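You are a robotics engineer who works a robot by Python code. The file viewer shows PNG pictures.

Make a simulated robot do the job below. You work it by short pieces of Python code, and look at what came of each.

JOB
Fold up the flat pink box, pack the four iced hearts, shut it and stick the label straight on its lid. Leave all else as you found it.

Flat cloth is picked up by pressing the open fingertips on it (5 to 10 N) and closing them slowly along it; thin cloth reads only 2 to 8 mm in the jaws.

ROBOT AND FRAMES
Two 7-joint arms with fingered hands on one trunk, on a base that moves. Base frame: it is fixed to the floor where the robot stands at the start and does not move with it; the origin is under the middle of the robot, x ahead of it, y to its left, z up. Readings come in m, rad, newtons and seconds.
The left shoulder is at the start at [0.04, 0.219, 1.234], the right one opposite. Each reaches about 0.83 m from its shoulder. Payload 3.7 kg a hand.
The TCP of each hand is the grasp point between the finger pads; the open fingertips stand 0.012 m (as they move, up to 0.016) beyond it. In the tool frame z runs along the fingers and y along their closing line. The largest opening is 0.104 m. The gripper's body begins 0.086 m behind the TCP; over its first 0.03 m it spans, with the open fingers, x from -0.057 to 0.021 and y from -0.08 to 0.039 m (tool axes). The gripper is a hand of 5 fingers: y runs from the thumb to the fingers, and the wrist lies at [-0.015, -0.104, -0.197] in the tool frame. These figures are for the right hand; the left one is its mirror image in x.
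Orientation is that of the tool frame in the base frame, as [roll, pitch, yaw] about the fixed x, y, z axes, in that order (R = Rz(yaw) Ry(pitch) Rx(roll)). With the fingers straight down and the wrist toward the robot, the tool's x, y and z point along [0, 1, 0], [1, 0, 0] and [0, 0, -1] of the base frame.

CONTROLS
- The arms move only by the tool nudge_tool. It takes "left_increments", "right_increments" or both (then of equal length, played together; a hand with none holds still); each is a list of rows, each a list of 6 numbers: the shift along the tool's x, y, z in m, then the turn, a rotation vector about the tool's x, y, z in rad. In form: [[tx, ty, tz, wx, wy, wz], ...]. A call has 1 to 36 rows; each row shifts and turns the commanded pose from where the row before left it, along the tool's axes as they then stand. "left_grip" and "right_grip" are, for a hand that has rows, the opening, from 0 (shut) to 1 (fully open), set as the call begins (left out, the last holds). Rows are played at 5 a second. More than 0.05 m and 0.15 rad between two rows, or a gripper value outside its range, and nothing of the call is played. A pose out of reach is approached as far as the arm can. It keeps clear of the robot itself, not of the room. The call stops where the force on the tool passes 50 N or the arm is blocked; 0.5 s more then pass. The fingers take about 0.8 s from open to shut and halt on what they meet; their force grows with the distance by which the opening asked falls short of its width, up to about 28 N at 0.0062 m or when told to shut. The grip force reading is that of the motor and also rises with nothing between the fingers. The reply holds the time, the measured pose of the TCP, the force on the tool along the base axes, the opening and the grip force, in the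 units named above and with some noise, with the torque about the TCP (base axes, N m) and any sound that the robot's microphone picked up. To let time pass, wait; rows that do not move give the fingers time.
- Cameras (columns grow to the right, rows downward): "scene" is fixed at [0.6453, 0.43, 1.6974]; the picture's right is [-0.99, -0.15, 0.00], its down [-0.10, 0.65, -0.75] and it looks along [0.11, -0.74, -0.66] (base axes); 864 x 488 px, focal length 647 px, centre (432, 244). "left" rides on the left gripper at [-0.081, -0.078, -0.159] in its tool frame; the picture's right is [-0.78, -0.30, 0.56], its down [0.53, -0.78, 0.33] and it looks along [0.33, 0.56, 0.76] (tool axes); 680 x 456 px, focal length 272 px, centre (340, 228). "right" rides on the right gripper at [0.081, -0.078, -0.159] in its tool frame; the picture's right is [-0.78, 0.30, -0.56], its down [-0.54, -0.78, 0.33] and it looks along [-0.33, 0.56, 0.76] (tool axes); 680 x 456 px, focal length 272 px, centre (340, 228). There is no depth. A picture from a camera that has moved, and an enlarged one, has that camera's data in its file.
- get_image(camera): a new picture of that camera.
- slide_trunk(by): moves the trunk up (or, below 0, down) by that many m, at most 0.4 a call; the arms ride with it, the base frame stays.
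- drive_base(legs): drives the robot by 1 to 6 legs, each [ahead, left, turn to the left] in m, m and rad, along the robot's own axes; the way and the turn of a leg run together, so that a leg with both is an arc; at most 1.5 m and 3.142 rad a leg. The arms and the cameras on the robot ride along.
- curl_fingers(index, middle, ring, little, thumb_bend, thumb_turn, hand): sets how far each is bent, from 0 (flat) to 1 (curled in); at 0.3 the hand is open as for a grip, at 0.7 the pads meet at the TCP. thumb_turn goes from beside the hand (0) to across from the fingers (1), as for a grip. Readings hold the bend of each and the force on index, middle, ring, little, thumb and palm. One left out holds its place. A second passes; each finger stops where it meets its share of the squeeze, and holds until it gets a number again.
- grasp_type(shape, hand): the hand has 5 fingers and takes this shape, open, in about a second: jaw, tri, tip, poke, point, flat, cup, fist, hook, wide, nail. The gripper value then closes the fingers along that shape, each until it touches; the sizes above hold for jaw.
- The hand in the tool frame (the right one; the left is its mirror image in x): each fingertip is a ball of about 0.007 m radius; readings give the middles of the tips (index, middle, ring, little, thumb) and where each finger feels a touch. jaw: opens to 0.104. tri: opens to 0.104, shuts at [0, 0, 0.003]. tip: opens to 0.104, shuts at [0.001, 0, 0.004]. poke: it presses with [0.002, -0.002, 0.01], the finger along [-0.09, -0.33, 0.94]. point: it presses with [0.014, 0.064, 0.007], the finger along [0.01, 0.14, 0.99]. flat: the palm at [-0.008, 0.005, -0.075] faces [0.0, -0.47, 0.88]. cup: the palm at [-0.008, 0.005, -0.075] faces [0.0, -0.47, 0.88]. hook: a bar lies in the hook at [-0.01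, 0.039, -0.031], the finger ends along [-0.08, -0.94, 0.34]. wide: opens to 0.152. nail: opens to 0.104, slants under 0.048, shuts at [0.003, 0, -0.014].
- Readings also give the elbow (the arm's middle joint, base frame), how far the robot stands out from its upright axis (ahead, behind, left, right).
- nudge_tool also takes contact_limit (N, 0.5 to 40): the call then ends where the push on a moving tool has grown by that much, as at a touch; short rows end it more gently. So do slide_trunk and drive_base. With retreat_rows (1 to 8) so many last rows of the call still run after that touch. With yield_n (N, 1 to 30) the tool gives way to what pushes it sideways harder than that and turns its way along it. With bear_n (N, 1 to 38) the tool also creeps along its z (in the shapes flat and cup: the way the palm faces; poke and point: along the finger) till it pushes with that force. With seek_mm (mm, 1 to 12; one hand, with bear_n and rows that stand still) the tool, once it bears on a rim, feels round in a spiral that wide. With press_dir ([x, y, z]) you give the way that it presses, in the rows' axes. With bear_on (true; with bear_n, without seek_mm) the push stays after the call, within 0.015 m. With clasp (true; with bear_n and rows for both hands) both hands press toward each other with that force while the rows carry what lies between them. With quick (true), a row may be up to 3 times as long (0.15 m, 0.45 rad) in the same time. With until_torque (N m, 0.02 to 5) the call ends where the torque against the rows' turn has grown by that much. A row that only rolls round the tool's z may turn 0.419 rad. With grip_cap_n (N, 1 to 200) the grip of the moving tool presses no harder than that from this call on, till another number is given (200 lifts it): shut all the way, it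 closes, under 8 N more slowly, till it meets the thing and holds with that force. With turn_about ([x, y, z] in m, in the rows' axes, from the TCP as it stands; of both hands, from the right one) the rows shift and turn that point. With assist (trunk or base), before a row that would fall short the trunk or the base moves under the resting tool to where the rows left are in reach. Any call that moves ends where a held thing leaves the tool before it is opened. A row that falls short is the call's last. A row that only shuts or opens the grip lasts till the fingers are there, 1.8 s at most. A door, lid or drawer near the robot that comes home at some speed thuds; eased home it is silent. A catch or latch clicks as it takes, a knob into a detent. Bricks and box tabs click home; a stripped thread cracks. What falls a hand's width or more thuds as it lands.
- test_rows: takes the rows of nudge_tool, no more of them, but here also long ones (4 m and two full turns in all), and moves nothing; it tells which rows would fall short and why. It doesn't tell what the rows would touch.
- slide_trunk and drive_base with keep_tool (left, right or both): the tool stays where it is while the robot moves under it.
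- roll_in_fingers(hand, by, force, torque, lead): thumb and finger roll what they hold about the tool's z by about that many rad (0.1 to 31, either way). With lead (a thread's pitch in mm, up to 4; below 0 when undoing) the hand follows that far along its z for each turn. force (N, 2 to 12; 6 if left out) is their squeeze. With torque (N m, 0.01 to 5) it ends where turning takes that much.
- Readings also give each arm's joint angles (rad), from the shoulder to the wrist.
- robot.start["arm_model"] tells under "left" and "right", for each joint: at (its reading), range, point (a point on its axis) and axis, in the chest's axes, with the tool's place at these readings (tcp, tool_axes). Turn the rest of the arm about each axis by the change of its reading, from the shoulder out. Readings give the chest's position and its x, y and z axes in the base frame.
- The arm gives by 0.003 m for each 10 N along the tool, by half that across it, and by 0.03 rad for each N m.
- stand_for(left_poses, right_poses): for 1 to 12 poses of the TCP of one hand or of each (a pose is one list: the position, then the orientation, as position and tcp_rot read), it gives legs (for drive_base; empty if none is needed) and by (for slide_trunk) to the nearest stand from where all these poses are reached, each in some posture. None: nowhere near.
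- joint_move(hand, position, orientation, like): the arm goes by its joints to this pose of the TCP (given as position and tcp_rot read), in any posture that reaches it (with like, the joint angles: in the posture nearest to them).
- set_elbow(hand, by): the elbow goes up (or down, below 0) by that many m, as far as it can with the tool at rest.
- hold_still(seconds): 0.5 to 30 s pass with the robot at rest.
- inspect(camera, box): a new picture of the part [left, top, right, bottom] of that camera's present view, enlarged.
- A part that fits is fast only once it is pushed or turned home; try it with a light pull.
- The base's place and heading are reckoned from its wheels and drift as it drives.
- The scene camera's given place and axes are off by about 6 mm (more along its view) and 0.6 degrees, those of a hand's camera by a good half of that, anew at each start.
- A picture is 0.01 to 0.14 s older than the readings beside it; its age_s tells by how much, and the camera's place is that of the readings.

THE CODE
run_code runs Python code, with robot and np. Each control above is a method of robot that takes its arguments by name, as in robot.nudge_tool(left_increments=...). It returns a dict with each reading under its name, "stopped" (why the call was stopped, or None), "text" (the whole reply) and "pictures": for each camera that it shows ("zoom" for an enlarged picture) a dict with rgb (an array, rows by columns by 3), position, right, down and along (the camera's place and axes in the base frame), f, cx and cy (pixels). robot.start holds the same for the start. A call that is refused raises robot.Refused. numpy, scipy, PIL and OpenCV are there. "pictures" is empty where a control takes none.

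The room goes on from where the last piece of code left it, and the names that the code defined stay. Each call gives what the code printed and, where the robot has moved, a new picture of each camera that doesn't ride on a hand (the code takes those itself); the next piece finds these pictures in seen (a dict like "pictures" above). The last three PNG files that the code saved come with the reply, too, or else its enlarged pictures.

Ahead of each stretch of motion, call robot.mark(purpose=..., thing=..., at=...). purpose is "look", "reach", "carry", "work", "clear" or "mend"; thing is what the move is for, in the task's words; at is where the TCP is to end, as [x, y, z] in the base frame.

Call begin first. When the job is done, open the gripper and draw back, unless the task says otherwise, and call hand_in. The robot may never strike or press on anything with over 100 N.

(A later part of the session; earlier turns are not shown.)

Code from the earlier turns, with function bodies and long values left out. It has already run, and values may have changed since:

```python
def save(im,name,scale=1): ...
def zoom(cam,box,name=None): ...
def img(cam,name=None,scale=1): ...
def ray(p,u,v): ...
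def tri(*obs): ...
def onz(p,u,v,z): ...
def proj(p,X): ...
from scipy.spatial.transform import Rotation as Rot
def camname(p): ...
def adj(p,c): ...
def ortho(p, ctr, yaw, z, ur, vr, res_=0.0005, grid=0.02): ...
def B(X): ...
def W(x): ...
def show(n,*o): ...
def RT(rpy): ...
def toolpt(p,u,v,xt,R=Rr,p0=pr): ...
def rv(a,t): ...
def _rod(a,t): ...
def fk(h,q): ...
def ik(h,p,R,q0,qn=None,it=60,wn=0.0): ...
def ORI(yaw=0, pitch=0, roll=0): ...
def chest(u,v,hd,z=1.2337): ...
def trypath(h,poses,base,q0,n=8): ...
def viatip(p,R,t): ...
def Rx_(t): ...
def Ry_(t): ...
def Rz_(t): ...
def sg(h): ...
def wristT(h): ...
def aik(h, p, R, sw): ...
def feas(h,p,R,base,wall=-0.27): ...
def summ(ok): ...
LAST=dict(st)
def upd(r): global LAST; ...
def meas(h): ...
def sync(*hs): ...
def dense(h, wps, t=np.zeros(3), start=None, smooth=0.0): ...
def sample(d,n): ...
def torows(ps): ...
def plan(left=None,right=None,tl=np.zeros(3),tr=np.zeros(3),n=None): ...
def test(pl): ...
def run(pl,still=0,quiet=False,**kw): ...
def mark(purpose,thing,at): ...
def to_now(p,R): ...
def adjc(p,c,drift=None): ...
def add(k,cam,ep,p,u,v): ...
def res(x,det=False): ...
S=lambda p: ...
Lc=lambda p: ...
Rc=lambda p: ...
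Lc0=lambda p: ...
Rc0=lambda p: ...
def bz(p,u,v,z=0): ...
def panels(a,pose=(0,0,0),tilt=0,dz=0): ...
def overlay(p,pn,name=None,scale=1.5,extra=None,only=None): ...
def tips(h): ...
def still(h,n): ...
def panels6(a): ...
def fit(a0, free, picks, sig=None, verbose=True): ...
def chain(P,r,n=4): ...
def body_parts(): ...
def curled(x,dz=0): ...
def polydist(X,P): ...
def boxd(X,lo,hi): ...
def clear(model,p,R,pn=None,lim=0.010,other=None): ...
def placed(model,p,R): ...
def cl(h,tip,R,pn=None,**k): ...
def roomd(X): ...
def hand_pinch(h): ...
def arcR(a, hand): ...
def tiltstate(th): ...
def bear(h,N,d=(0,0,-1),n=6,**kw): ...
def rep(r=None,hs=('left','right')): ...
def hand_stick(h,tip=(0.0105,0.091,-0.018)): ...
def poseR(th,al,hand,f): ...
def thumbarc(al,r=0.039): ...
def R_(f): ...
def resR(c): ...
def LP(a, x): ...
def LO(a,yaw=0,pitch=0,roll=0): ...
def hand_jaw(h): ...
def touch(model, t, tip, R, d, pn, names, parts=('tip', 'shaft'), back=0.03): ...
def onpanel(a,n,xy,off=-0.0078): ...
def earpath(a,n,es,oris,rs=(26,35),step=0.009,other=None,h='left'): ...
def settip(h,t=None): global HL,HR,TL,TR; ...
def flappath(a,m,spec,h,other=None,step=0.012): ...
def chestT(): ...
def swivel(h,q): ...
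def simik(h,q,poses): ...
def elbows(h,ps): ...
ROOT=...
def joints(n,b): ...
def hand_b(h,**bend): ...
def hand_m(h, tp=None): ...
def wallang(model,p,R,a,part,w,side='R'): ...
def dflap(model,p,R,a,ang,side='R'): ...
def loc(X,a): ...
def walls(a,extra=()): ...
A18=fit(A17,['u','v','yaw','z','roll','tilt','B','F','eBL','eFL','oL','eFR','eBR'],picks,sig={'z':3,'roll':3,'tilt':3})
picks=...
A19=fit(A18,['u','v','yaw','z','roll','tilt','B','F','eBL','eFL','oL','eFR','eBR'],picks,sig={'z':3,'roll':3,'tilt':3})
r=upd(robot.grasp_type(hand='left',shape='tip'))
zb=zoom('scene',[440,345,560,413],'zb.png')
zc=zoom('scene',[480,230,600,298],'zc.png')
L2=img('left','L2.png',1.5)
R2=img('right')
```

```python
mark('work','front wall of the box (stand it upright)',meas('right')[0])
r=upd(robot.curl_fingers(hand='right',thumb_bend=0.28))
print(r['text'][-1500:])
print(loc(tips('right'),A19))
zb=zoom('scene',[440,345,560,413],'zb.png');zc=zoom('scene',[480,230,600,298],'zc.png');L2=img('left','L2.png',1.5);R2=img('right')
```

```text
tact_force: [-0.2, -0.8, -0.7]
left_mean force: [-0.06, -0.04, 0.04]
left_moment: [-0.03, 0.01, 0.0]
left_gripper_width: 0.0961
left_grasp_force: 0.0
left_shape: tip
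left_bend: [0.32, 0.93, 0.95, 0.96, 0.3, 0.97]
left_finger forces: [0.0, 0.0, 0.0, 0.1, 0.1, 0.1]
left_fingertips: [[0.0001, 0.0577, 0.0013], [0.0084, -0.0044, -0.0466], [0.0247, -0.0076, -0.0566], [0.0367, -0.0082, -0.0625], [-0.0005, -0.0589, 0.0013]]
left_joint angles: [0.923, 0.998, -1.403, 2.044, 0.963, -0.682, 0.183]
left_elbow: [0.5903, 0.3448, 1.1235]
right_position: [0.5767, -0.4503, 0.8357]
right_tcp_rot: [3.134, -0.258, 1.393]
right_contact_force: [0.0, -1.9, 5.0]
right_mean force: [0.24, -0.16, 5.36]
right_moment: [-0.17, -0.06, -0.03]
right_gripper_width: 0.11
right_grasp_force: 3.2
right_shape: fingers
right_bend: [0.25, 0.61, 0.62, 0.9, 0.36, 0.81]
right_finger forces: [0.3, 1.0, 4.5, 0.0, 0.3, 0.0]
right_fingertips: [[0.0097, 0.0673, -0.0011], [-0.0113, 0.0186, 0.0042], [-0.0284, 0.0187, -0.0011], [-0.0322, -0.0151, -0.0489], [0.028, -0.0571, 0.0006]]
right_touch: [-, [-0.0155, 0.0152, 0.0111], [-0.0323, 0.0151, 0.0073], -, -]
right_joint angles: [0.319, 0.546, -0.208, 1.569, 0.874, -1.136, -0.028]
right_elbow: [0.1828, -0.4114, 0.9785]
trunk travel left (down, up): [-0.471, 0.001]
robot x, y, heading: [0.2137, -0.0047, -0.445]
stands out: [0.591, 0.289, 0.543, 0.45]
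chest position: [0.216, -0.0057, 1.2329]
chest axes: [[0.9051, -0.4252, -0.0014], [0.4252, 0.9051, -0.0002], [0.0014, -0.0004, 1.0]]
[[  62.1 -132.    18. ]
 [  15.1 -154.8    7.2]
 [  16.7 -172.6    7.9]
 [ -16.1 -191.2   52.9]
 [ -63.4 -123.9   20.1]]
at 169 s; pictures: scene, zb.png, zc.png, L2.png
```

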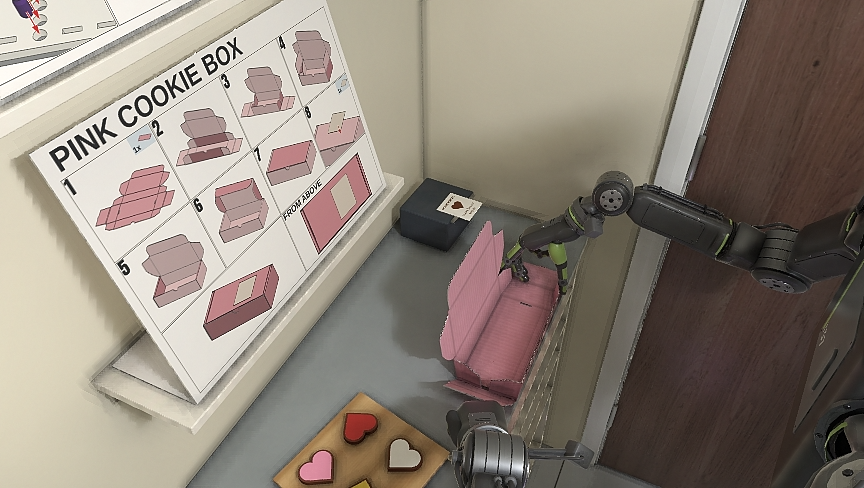

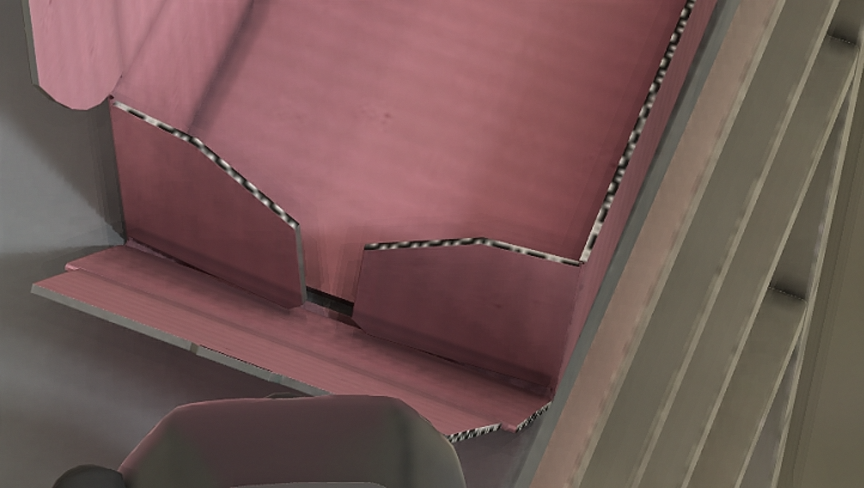

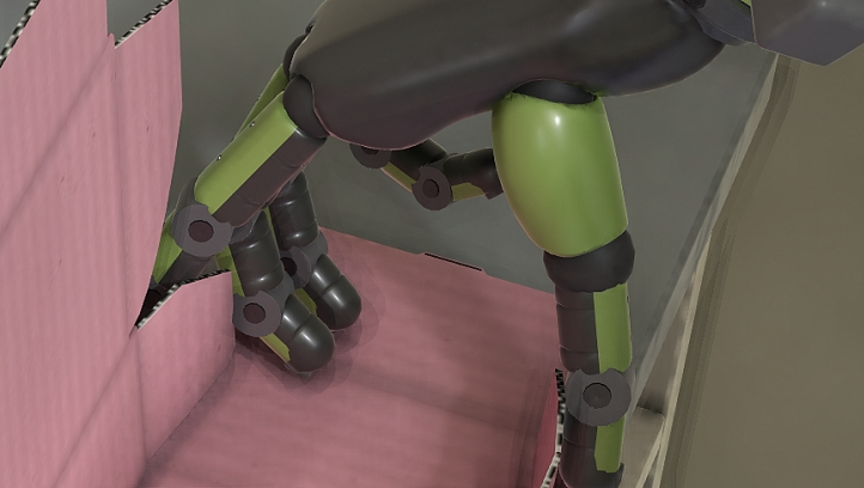

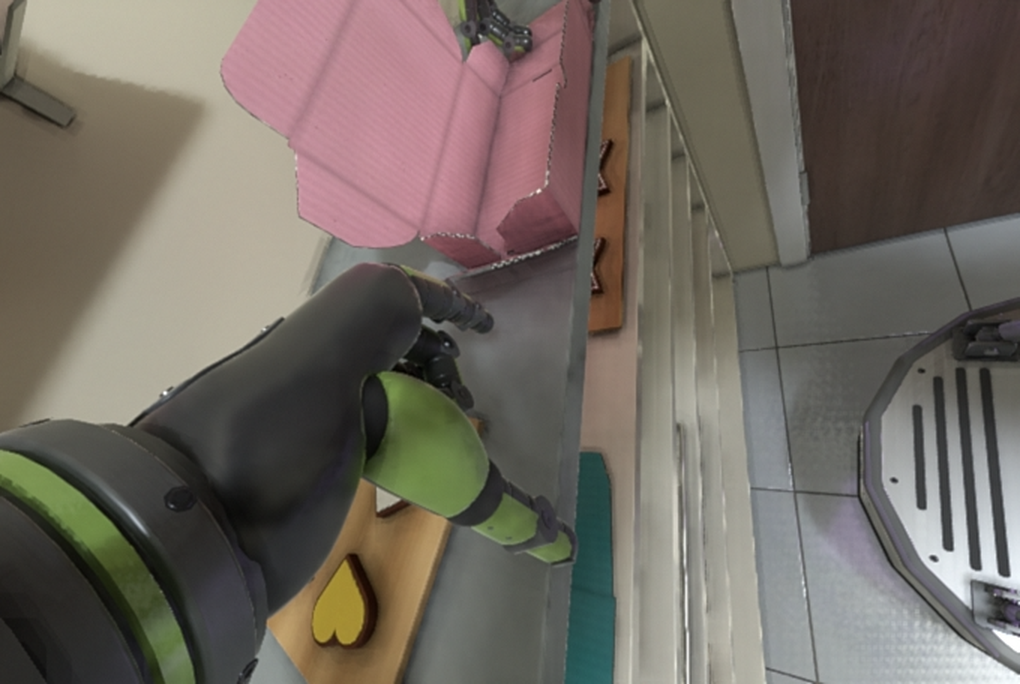

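```python
picks=[(S(zb),1.0,[('B',(103.5,50.5),112,100),('F',(103.5,50.5),582,264),('eBL',3,299,226),('eFL',3,365,247),('iL',2,32,288),('iL',3,452,436),('base',(0,101.3),330,301),('eBL',4,192,139),('eFL',4,483,241),('F',(103.5,0),551,392),('B',(103.5,0),126,241)]),
       (S(zc),1.0,[('eBR',3,231,272),('eBR',4,175,285),('B',(-103.5,50.5),136,326),('eFR',3,557,369)]),
       (Lc(L2),1.5,[('F',(103.5,50.5),546,190),('B',(103.5,50.5),421,237),('dL',5,299,217),('base',(0,-101.3),543,76),('eFL',3,497,226)])]
A20=fit(A19,['u','v','yaw','z','roll','tilt','B','F','eBL','eFL','oL','eFR','eBR','lid'],picks,sig={'z':1,'roll':1,'tilt':1,'lid':3})
overlay(S(zb),panels6(A20),'o1.png',1.0);overlay(Lc(L2),panels6(A20),'o3.png',1.5);overlay(Rc(R2),panels6(A20),'o2.png',1.5)
print(loc(tips('right'),A20));print(loc(tips('left'),A20))
```

```text
resid mm base (0, 101.3) [1.7 2.1]
  resid mm F (103.5, 50.5) [ 1.1 -2.7]
fit {'u': '-23.3±0.7', 'v': '-1.6±0.8', 'yaw': '1.2±0.2', 'z': '1.0±0.8', 'roll': '-0.2±0.2', 'tilt': '-0.5±0.4', 'B': '82.9±0.8', 'F': '86.8±1.0', 'eBL': '81.7±1.6', 'eFL': '86.2±2.0', 'oL': '48.2±0.6', 'eFR': '11.0±1.7', 'eBR': '12.6±1.8', 'lid': '-0.6±2.0'} rms 0.71
[[  66.4 -134.9   18. ]
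 [  19.7 -158.4    7.2]
 [  21.5 -176.2    7.9]
 [ -11.  -195.2   52.9]
 [ -59.2 -128.6   20.1]]
[[-21.6 190.1  52.1]
 [-43.1 252.3  95.4]
 [-30.3 263.  105.2]
 [-20.  269.3 111.1]
 [-73.6 294.1  43.8]]
at 169 s; pictures: o1.png, o3.png, o2.png
```

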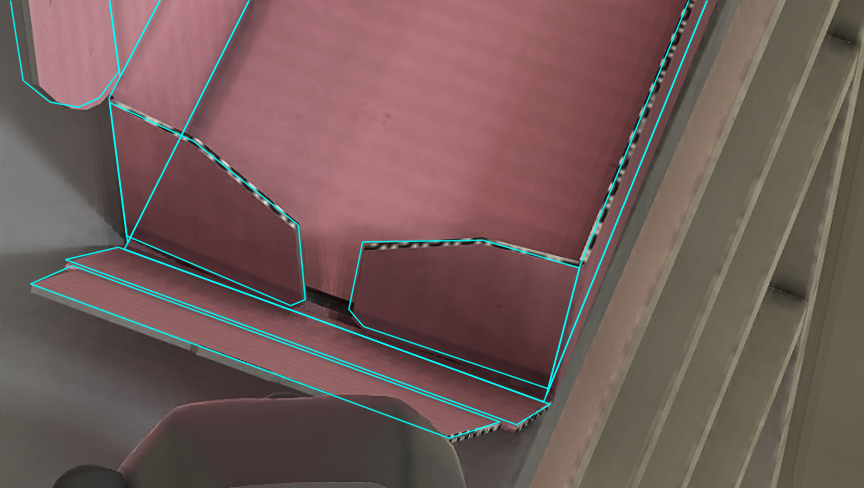

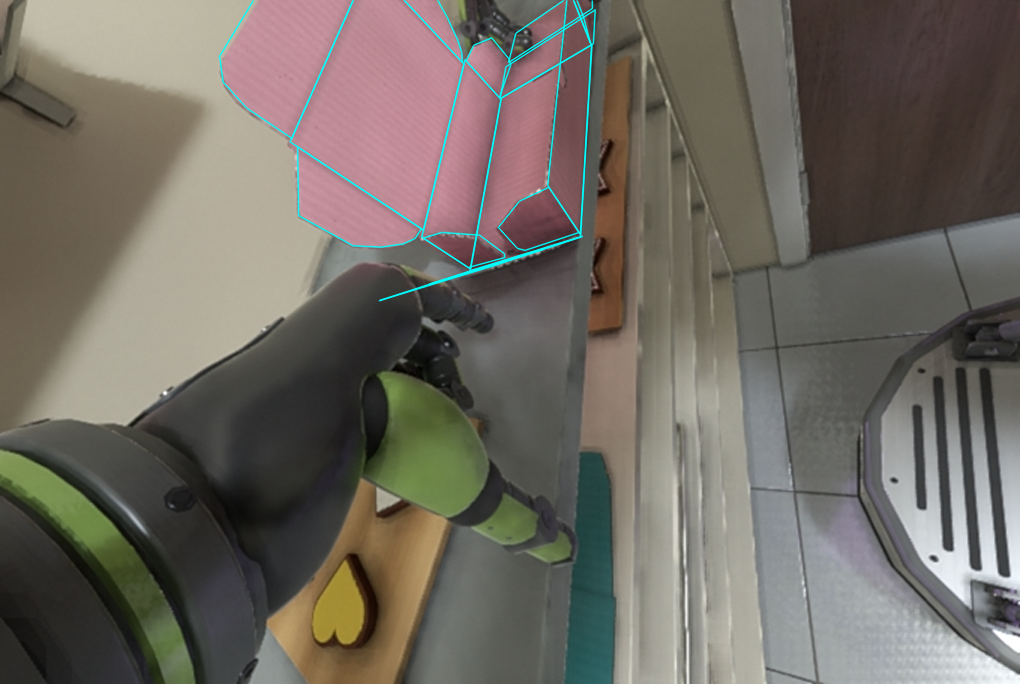

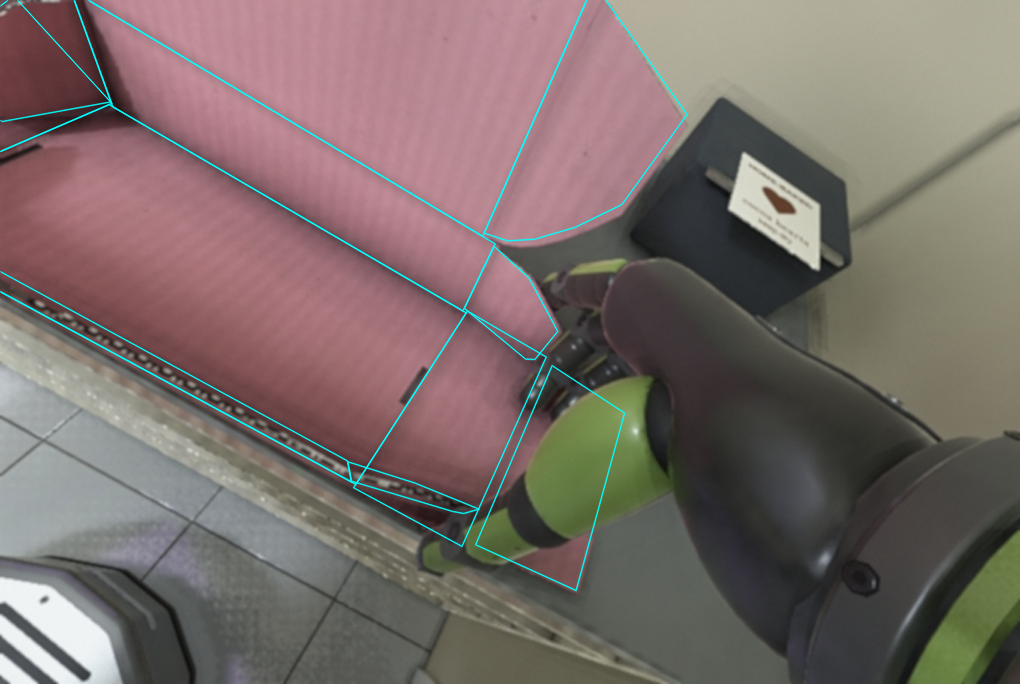

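```python
def hand_tip(h,w):
    # 'tip' shape at opening w (m); returns model and index / thumb tip centres in the tool frame
    d=body_parts();yi=0.007+w/2*0.985;yt=-(0.008+w/2*0.985)
    for n,ty,tx in (('index',yi,0.0005),('thumb',yt,0.0)):
        bs=np.linspace(0.25,0.72,95);J=joints(n,bs[int(np.argmin([abs(joints(n,b)[2][1]-ty) for b in bs]))]).copy()
        J[:,0]+=np.array([0.4,0.8,1])*(tx-J[2,0])
        d[n]=chain([ROOT[n],*J],[0.018,0.012,0.0095,0.0075] if n=='thumb' else [0.011,0.0095,0.0085,0.007])
    d['middle']=chain([ROOT['middle'],(-0.010,0.026,-0.033),(-0.009,-0.001,-0.031),(-0.0084,-0.0044,-0.0466)],[0.011,0.0095,0.0085,0.007])
    d['ring']=chain([ROOT['ring'],(-0.027,0.021,-0.036),(-0.026,-0.005,-0.040),(-0.0247,-0.0076,-0.0566)],[0.011,0.0095,0.0085,0.007])
    d['little']=chain([ROOT['little'],(-0.042,0.017,-0.046),(-0.039,-0.005,-0.047),(-0.0367,-0.0082,-0.0625)],[0.011,0.0095,0.0085,0.007])
    if h=='left':
        for k in d: d[k]=d[k]*[-1,1,1,1]
    return d,d['index'][-1,:3].copy(),d['thumb'][-1,:3].copy()
def panelsI(a):
    # like panels6, but the first spine crease folds first (to 95 deg), then the second
    pn=panels6(a)
    for m in 'LR':
        ph=a.get('i'+m,0);t1=np.radians(min(ph,95) if ph<175 else 90);t2=np.radians(ph)-t1;O=pn['_']['o'+m]
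        def Hh(o,ang):
            M=np.eye(4);M[1:3,1]=[np.cos(ang),np.sin(ang)];M[1:3,2]=[-np.sin(ang),np.cos(ang)];M[1,3]=o/1000;return M
        Sp=O@Hh(50.5,t1);I=Sp@Hh(5,t2);pn['_']['i'+m]=I
        mk=lambda M,poly:(np.c_[np.array(poly)/1000,np.zeros(len(poly)),np.ones(len(poly))]@M.T)[:,:3]
        pn['i'+m]=mk(I,[(-49,0),(49,0),(46,48.3),(-46,48.3)]);pn['s'+m]=mk(Sp,[(-49,0),(49,0),(49,5),(-49,5)])
    return pn
def rollpath(a,m,spec,h,w,other=None,base=(-0.497,0.17,-8.6)):
    mod,ti,tt=hand_tip(h,w);out=[]
    for th,ph,x,d,o,step in spec:
        b=dict(a);b['o'+m]=th;b['i'+m]=ph;pn=panelsI(b);R=LO(a,*o);M=pn['_']['i'+m];tip=(M@np.array([x/1000,d/1000,0,1]))[:3]
        tp=touch(mod,ti,tip,R,M[:3,2],pn,('o'+m,'i'+m),parts=('index','middle','ring'),back=0.045);out.append((tp,R,step));p=tp-R@ti
        print(th,ph,'tip',loc(tp,a),'gap %.0f'%(1000*np.linalg.norm(tip-tp)),'thumb',loc(p+R@tt,a),clear(mod,p,R,pn,0.007,other),summ(feas(h,p,R,base)))
    return out,ti
Ap=dict(A20);Ap.update(B=86,lid=1,z=0,roll=0,tilt=0,eFL=88,eBL=88)
specL=[(46,0,-14,36,(-76,36,5),0.02),(60,0,-12,36,(-79,38,6),0.012),(76,0,-10,35,(-82,40,8),0.012),(92,0,-9,34,(-85,42,9),0.01),(92,20,-8,34,(-86,42,10),0.007),(92,45,-8,33,(-87,40,10),0.009),(92,70,-8,32,(-87,35,10),0.009),(92,95,-8,31,(-87,26,10),0.008),(92,115,-8,30,(-87,16,10),0.007),(92,135,-8,28,(-87,6,10),0.006)]
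wp,ti=rollpath(Ap,'L',specL,'left',0.036)
```

```text
46 0 tip [-14.  181.3  53.2] gap 17 thumb [-21.  221.7  24.5] index-iL:-0 [ -10, 105] 0.80 [ -10, 125] 0.80 
60 0 tip [-12.  161.6  72.4] gap 12 thumb [-16.  201.5  42.3] index-iL:-0 [ -15, 110] 0.81 [ -15, 125] 0.81 
76 0 tip [-10.  134.7  85.2] gap 7 thumb [-10.5 173.8  53.9] index-iL:-0 [ -15, 110] 0.85 [ -15, 125] 0.85 
92 0 tip [ -9.  109.9  88.9] gap 7 thumb [ -6.6 147.9  56.4] index-iL:-0 [ -15, 110] 0.92 [ -15, 125] 0.92 
92 20 tip [-8.  96.1 88.6] gap 7 thumb [ -4.4 134.1  56.2] index-iL:-0 [ -15, 110] 0.90 [ -15, 125] 0.94 
92 45 tip [-8.  81.1 81.1] gap 7 thumb [ -4.  120.1  49.9] index-iL:-0 [ -15, 115] 0.92 [ -15, 125] 0.97 
92 70 tip [-8.  70.9 68.2] gap 7 thumb [ -4.8 112.5  40.6] index-iL:-0 thumb-oL:0 thumb-eFL:1 thumb-sL:4 thumb-eBL:6 [ -10, 110] 0.96 [ -10, 125] 0.96 
92 95 tip [-8.  67.1 52.7] gap 7 thumb [ -6.2 112.6  31.8] thumb-eFL:-1 index-iL:-0 thumb-oL:-0 thumb-eBL:6 [ -10, 115] 0.91 [ -10, 125] 0.91 
92 115 tip [-8.  68.6 42.1] gap 7 thumb [ -7.8 117.1  29.2] index-iL:-0 thumb-eFL:4 thumb-oL:4 [  -5, 125] 0.88 [  -5, 125] 0.71 
92 135 tip [-8.  74.2 33.7] gap 7 thumb [ -9.3 124.1  29.3] index-iL:-0 [  -5, 125] 0.86 [  -5, 125] 0.57
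at 169 s; pictures: none, as the robot has not moved
```

```python
mark('work','back wall of the box (stand it upright)',meas('right')[0])
r=upd(robot.curl_fingers(hand='right',index=0.28))
r=bear('right',8,n=4)
print(LAST['right_bend'],LAST['right_finger forces'],r.get('right_touch'))
zb=zoom('scene',[440,345,560,413],'zb.png');L2=img('left','L2.png',1.5);zc=zoom('scene',[480,230,600,298],'zc.png')
```

```text
{'left_mean force': [-0.05, -0.21, -0.02], 'right_mean force': [2.25, -0.52, 6.72], 'right_still pressing with': 8, 'right_touch': [[0.0088, 0.0434, -0.0198], [-0.0156, 0.0192, 0.0098], [-0.0326, 0.0081, 0.0059], None, None]}
right tcp [-0.0185 -0.1504  0.015 ] err [0. 0. 0.] 0.000 F [ 0.7 -1.3  7.3] M [-0.04 -0.14 -0.03] w 0.1041 ff [1.7, 6.3, 1.1, 0.0, 0.0, 0.0]
    q [0.318, 0.546, -0.208, 1.571, 0.874, -1.133, -0.028] elbow [-0.41  -0.229  0.159] index [  38.  -136.5   14.1] [0.0068, 0.0577, 0.0033]
[0.3, 0.6, 0.68, 0.9, 0.34, 0.96] [0.0068, 0.0577, 0.0033] [[ 0.038  -0.1365  0.0141]
 [ 0.0033 -0.1568  0.0087]
 [-0.0054 -0.1777  0.0081]]
[0.3, 0.6, 0.68, 0.9, 0.34, 0.96] [1.7, 6.3, 1.1, 0.0, 0.0, 0.0] [[0.0088, 0.0434, -0.0198], [-0.0156, 0.0192, 0.0098], [-0.0326, 0.0081, 0.0059], None, None]
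at 175 s; pictures: scene, zb.png, L2.png, zc.png
```

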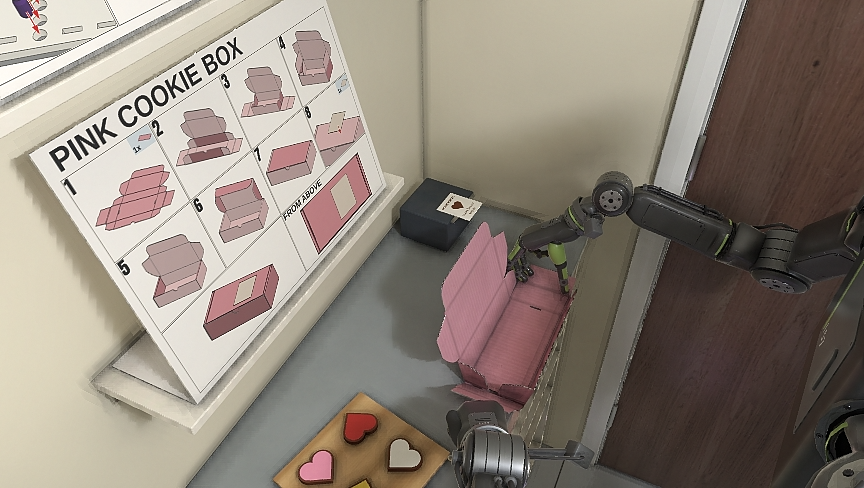

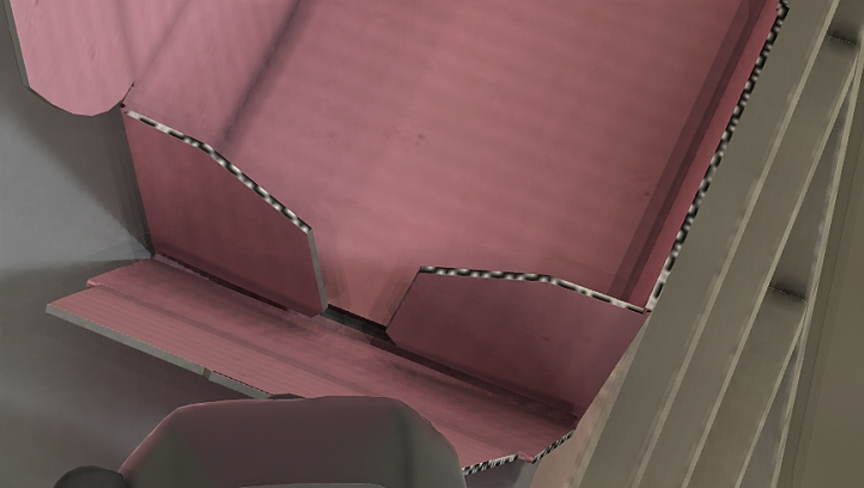

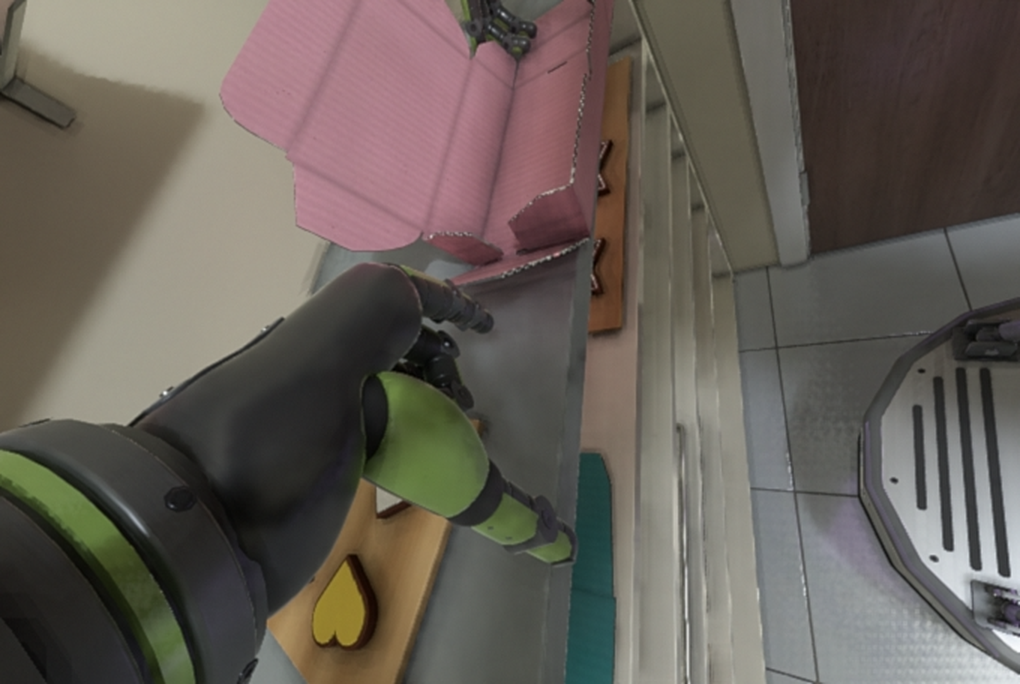

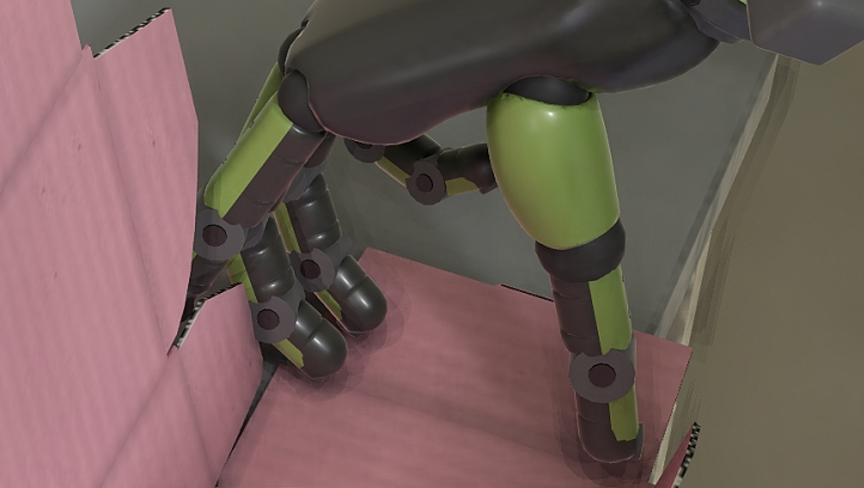

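```python
zb=zoom('scene',[440,345,560,413],'zb.png');L2=img('left','L2.png',1.5);zc=zoom('scene',[480,230,600,298]);R2=img('right','R2.png',1.5)
picks=[(S(zb),1.0,[('B',(103.5,50.5),124,109),('F',(103.5,50.5),647,312),('eBL',3,310,232),('eFL',3,421,270),('iL',2,47,307),('iL',3,468,470),('base',(0,101.3),357,322),('eBL',4,207,148),('eFL',4,549,279),('F',(103.5,0),577,414),('B',(103.5,0),155,255)]),
       (S(zc),1.0,[('eBR',3,243,283),('eBR',4,203,301),('B',(-103.5,50.5),175,347),('eFR',3,697,423),('iR',3,692,348),('iR',2,368,246)]),
       (Lc(L2),1.5,[('F',(103.5,50.5),573,184),('B',(103.5,50.5),425,237),('dL',5,296,228),('base',(0,-101.3),557,68),('eFL',3,509,221)])]
A21=fit(A20,['u','v','yaw','z','roll','tilt','B','F','eBL','eFL','oL','eFR','eBR','lid'],picks,sig={'z':1,'roll':1,'tilt':1,'lid':3})
overlay(S(zb),panels6(A21),'o1.png',1.0);overlay(Lc(L2),panels6(A21),'o3.png',1.5);overlay(Rc(R2),panels6(A21),'o2.png',1.5)
print(loc(tips('right'),A21));print(loc(tips('left'),A21))
```

```text
resid mm base (0, 101.3) [3.3 2.2]
  resid mm B (103.5, 0) [2.1 0.8]
fit {'u': '-37.0±0.5', 'v': '0.3±0.7', 'yaw': '-1.5±0.2', 'z': '0.7±0.6', 'roll': '-0.4±0.2', 'tilt': '0.4±0.4', 'B': '77.0±0.9', 'F': '76.1±1.1', 'eBL': '80.0±1.6', 'eFL': '82.0±1.9', 'oL': '47.1±0.6', 'eFR': '-3.1±1.6', 'eBR': '-4.5±1.6', 'lid': '-3.8±2.2'} rms 0.89
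[[  78.4 -134.8   14.1]
 [  44.3 -156.     8.7]
 [  36.1 -177.1    8.1]
 [  13.  -195.4   53.9]
 [ -39.1 -156.4   14.4]]
[[-16.6 187.2  52.2]
 [-41.  248.4  95.5]
 [-28.7 259.7 105.3]
 [-18.7 266.4 111.2]
 [-73.4 288.6  43.9]]
at 179 s; pictures: o1.png, o3.png, o2.png
```

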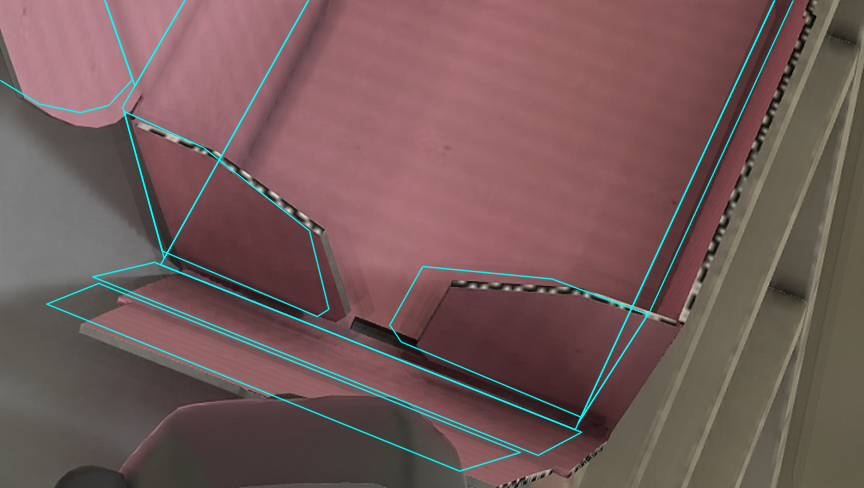

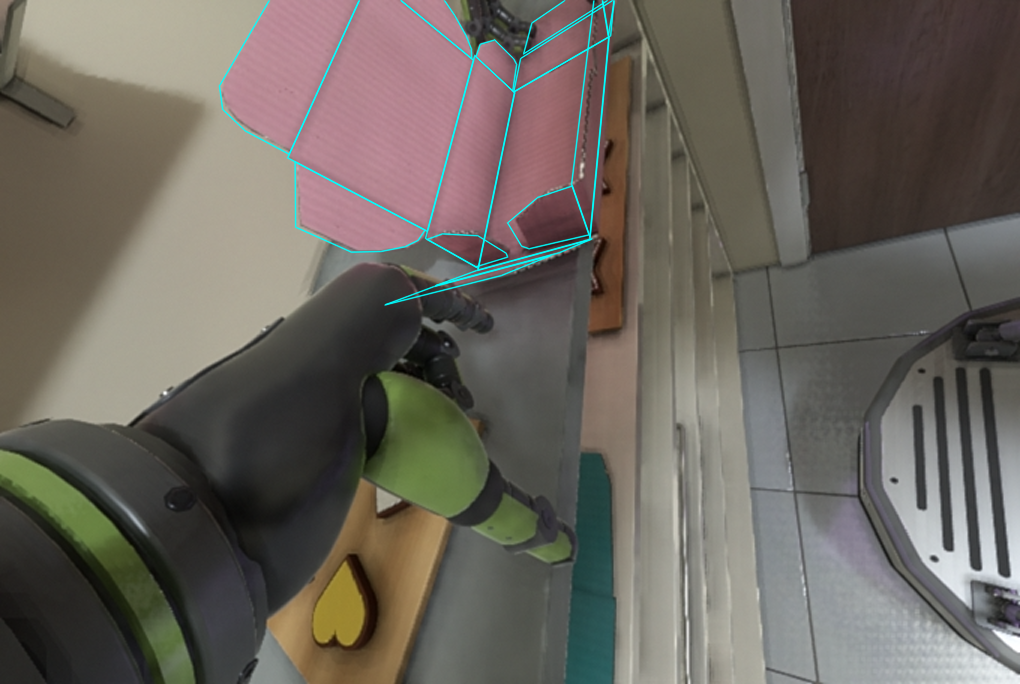

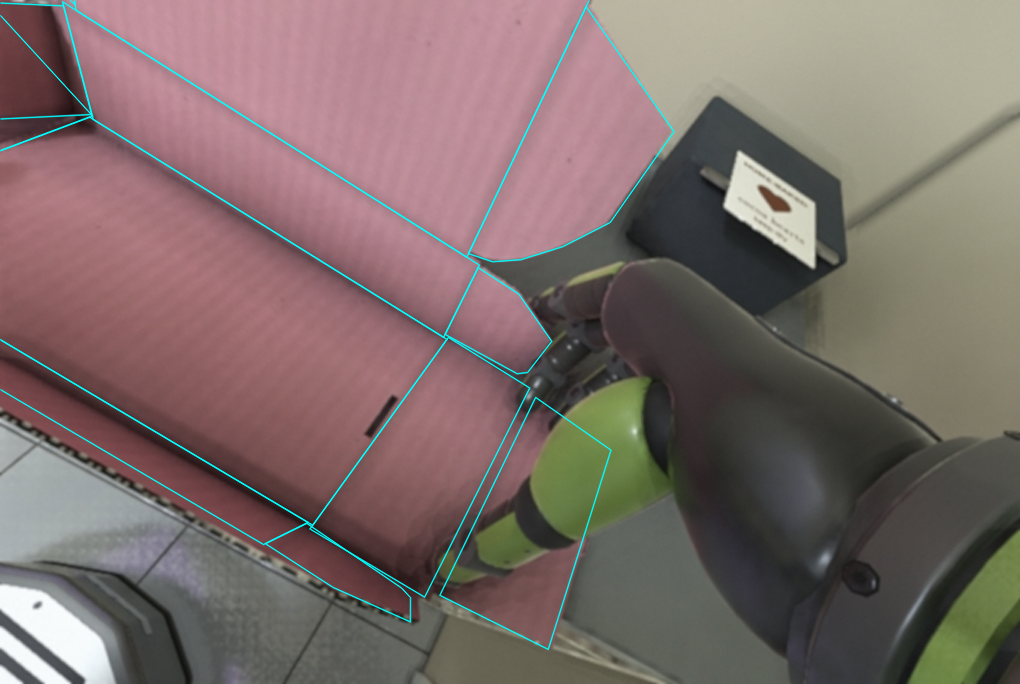

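```python
mark('mend','right flap of the box (pin it with thumb and middle finger)',meas('right')[0]+[0,0,-0.001])
p,R=meas('right');tm=np.array(LAST['right_fingertips'][1]);tip=p+R@tm
Rn=Rot.from_rotvec(np.radians(-4.8)*R[:,0]*np.sign(R[1,0])).as_matrix()@R
print(loc(tip-Rn@tm+np.array(LAST['right_fingertips'])@Rn.T,A21))
pl=plan(right=[(tip+[0.002,0,-0.001],Rn,0.004)],tr=tm,n=3)
r=run(pl);print(LAST['right_bend'],LAST['right_fingertips'])
r=bear('right',10,n=4)
print(LAST['right_fingertips'],loc(tips('right'),A21))
zb=zoom('scene',[440,345,560,413],'zb.png');zc=zoom('scene',[480,230,600,298],'zc.png');L2=img('left','L2.png',1.5);R2=img('right')
```

```text
[[  78.3 -135.6   17. ]
 [  44.3 -156.     8.7]
 [  35.8 -176.9    7.2]
 [   8.7 -195.2   50.8]
 [ -39.3 -154.6    7.7]]
extra {'right_touch': [None, [-0.0127, 0.013, 0.0117], [-0.0324, 0.0051, 0.0065], None, [-0.0001, -0.0643, 0.0076]]}
right tcp [-0.017  -0.1513  0.0139] err [-0.2 -1.3  1.6] 0.004 F [-1.3 -0.8 11.2] M [-0.22 -0.09  0.02] w 0.108 ff [0.1, 5.2, 5.1, 0.0, 0.9, 0.0]
    q [0.258, 0.539, -0.175, 1.599, 0.871, -1.035, -0.049] elbow [-0.423 -0.223  0.152] index [  43.6 -139.3   19.8] [0.0061, 0.0618, 0.0015]
[0.28, 0.64, 0.7, 0.9, 0.34, 0.96] [[0.0061, 0.0618, 0.0015], [-0.0092, 0.0149, 0.0041], [-0.0289, 0.0089, -0.0012], [-0.0322, -0.0151, -0.0489], [0.0021, -0.0609, 0.001]]
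{'left_mean force': [-0.07, 0.09, 0.18], 'right_mean force': [-1.35, -1.06, 10.23], 'right_still pressing with': 10, 'right_touch': [None, [-0.013, 0.0143, 0.0121], [-0.0333, 0.0083, 0.0062], None, [-0.0073, -0.0654, 0.0061]]}
right tcp [-0.017  -0.1513  0.0144] err [0. 0. 0.] 0.000 F [-1.5 -0.6 10.6] M [-0.13  0.15 -0.18] w 0.1068 ff [0.1, 4.0, 3.2, 0.1, 3.9, 0.1]
    q [0.26, 0.539, -0.176, 1.604, 0.864, -1.045, -0.037] elbow [-0.421 -0.223  0.154] index [  43.7 -139.4   19.9] [0.0061, 0.0618, 0.0015]
[0.28, 0.63, 0.69, 0.9, 0.37, 0.99] [0.0061, 0.0618, 0.0015] [[ 0.0437 -0.1394  0.0199]
 [ 0.0003 -0.1571  0.0097]
 [-0.0035 -0.179   0.0101]]
[[0.0061, 0.0618, 0.0015], [-0.0087, 0.0162, 0.004], [-0.0292, 0.0105, -0.0023], [-0.0322, -0.0151, -0.0489], [-0.001, -0.06, 0.0015]] [[  84.3 -137.6   19.9]
 [  41.3 -156.4    9.7]
 [  38.  -178.3   10.1]
 [  10.6 -196.4   52. ]
 [ -35.3 -158.5    7.4]]
at 186 s; pictures: scene, zb.png, zc.png, L2.png
```

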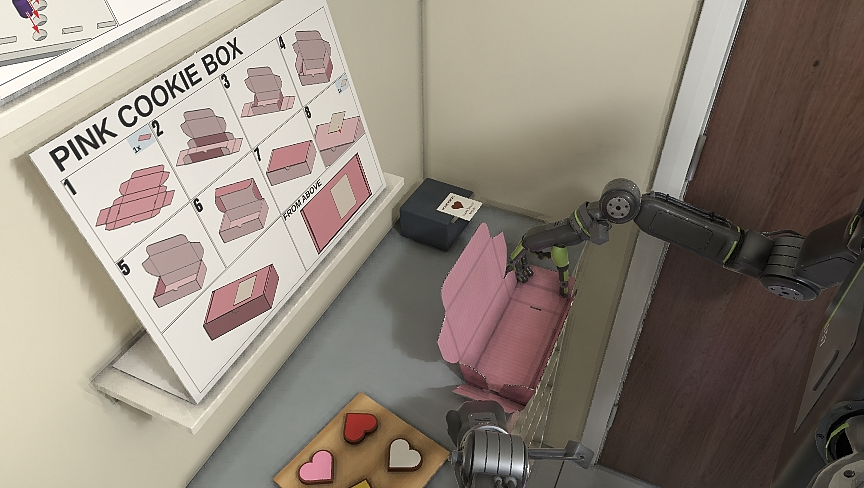

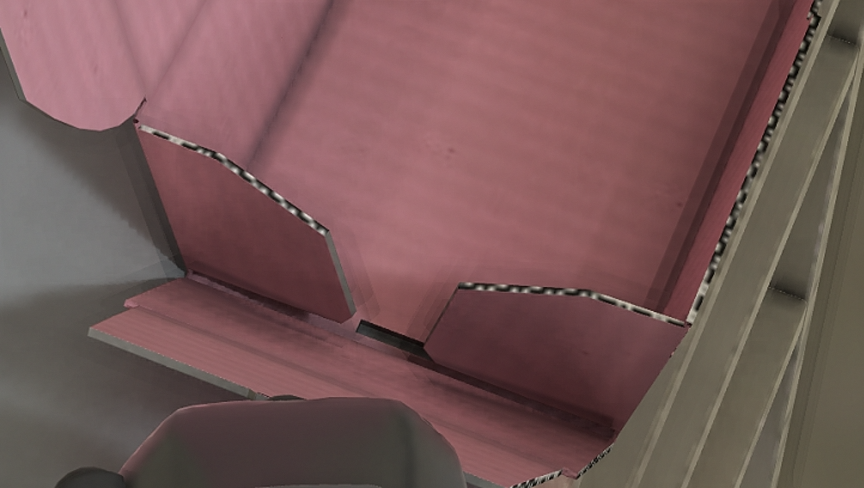

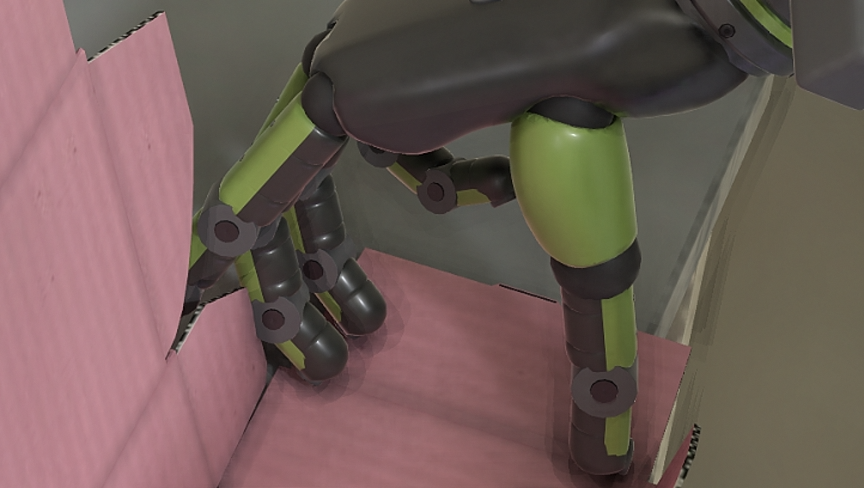

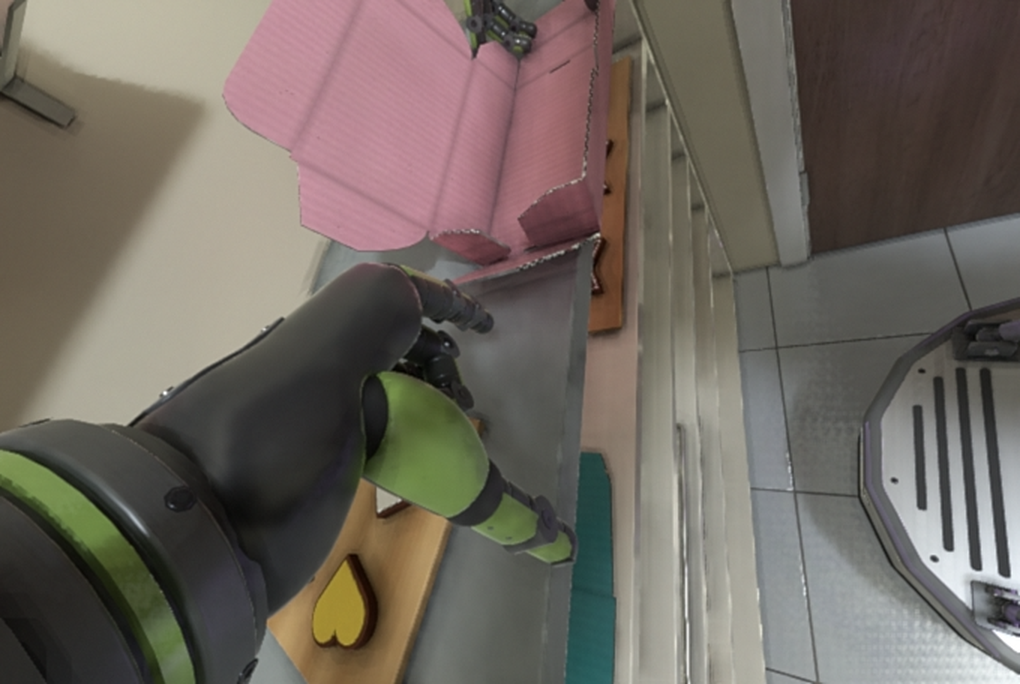

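```python
picks=[(S(zb),1.0,[('B',(103.5,50.5),135,122),('F',(103.5,50.5),689,326),('eBL',3,328,233),('eFL',3,459,287),('iL',2,89,332),('base',(0,101.3),392,338),('eBL',4,216,155),('eFL',4,588,293),('F',(103.5,0),613,433),('B',(103.5,0),187,272)]),
       (S(zc),1.0,[('eBR',3,243,288),('eBR',4,199,307),('B',(-103.5,50.5),172,351),('eFR',3,696,425),('iR',3,690,346),('iR',2,366,248)]),
       (Lc(L2),1.5,[('F',(103.5,50.5),585,178),('B',(103.5,50.5),429,236),('dL',5,301,225),('base',(0,-101.3),560,68),('eFL',3,518,217)])]
A22=fit(A21,['u','v','yaw','z','roll','tilt','B','F','eBL','eFL','oL','eFR','eBR','lid'],picks,sig={'z':1,'roll':1,'tilt':1,'lid':3})
zb2=zoom('scene',[440,345,560,413]);L3=img('left');R3=img('right')
overlay(S(zb2),panels6(A22),'o1.png',1.0);overlay(Lc(L3),panels6(A22),'o3.png',1.5);overlay(Rc(R3),panels6(A22),'o2.png',1.5)
Ap=dict(A22);Ap.update(z=0,roll=0,tilt=0,eFL=88,eBL=88)
wp,ti=rollpath(Ap,'L',specL,'left',0.042)
```

```text
resid mm base (0, 101.3) [1.9 1.4]
  resid mm B (103.5, 50.5) [0.1 2.3]
fit {'u': '-41.7±0.5', 'v': '0.7±0.7', 'yaw': '-0.1±0.2', 'z': '0.6±0.6', 'roll': '-0.2±0.2', 'tilt': '0.0±0.4', 'B': '72.9±0.9', 'F': '75.0±1.2', 'eBL': '79.7±1.5', 'eFL': '80.8±2.1', 'oL': '46.2±0.7', 'eFR': '-0.4±1.5', 'eBR': '-2.8±1.5', 'lid': '2.1±2.0'} rms 0.68
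46 0 tip [-14.  180.6  53.9] gap 16 thumb [-21.9 226.2  21.3] index-iL:-0 [ -10, 105] 0.77 [ -10, 125] 0.77 
60 0 tip [-12.  161.2  72.7] gap 11 thumb [-16.6 206.1  38.6] index-iL:-0 [ -10, 110] 0.78 [ -10, 125] 0.78 
76 0 tip [-10.  134.7  85.2] gap 7 thumb [-10.6 178.8  49.7] index-iL:-0 [ -10, 110] 0.81 [ -10, 125] 0.81 
92 0 tip [ -9.  109.9  88.9] gap 7 thumb [ -6.4 152.7  52. ] index-iL:-0 [ -10, 110] 0.88 [ -10, 125] 0.88 
92 20 tip [-8.  96.1 88.6] gap 7 thumb [ -4.  138.9  51.9] index-iL:-0 [ -10, 110] 0.90 [ -10, 125] 0.90 
92 45 tip [-8.  81.1 81.1] gap 7 thumb [ -3.6 125.1  45.8] index-iL:-0 [ -10, 110] 0.92 [ -10, 125] 0.92 
92 70 tip [-8.  70.9 68.2] gap 7 thumb [ -4.4 117.8  36.8] index-iL:-0 thumb-oL:5 thumb-eFL:6 [ -10, 110] 0.91 [ -10, 125] 0.91 
92 95 tip [-8.  67.1 52.7] gap 7 thumb [ -6.  118.4  28.9] index-iL:-0 thumb-eFL:6 thumb-oL:6 [  -5, 110] 0.86 [  -5, 125] 0.86 
92 115 tip [-8.  68.6 42.1] gap 7 thumb [ -7.8 123.3  27.4] index-iL:-0 [  -5, 125] 0.82 [  -5, 125] 0.72 
92 135 tip [-8.  74.2 33.7] gap 7 thumb [ -9.5 130.5  28.5] index-iL:-0 [   0, 125] 0.80 [   0, 125] 0.58
at 189 s; pictures: o1.png, o3.png, o2.png
```

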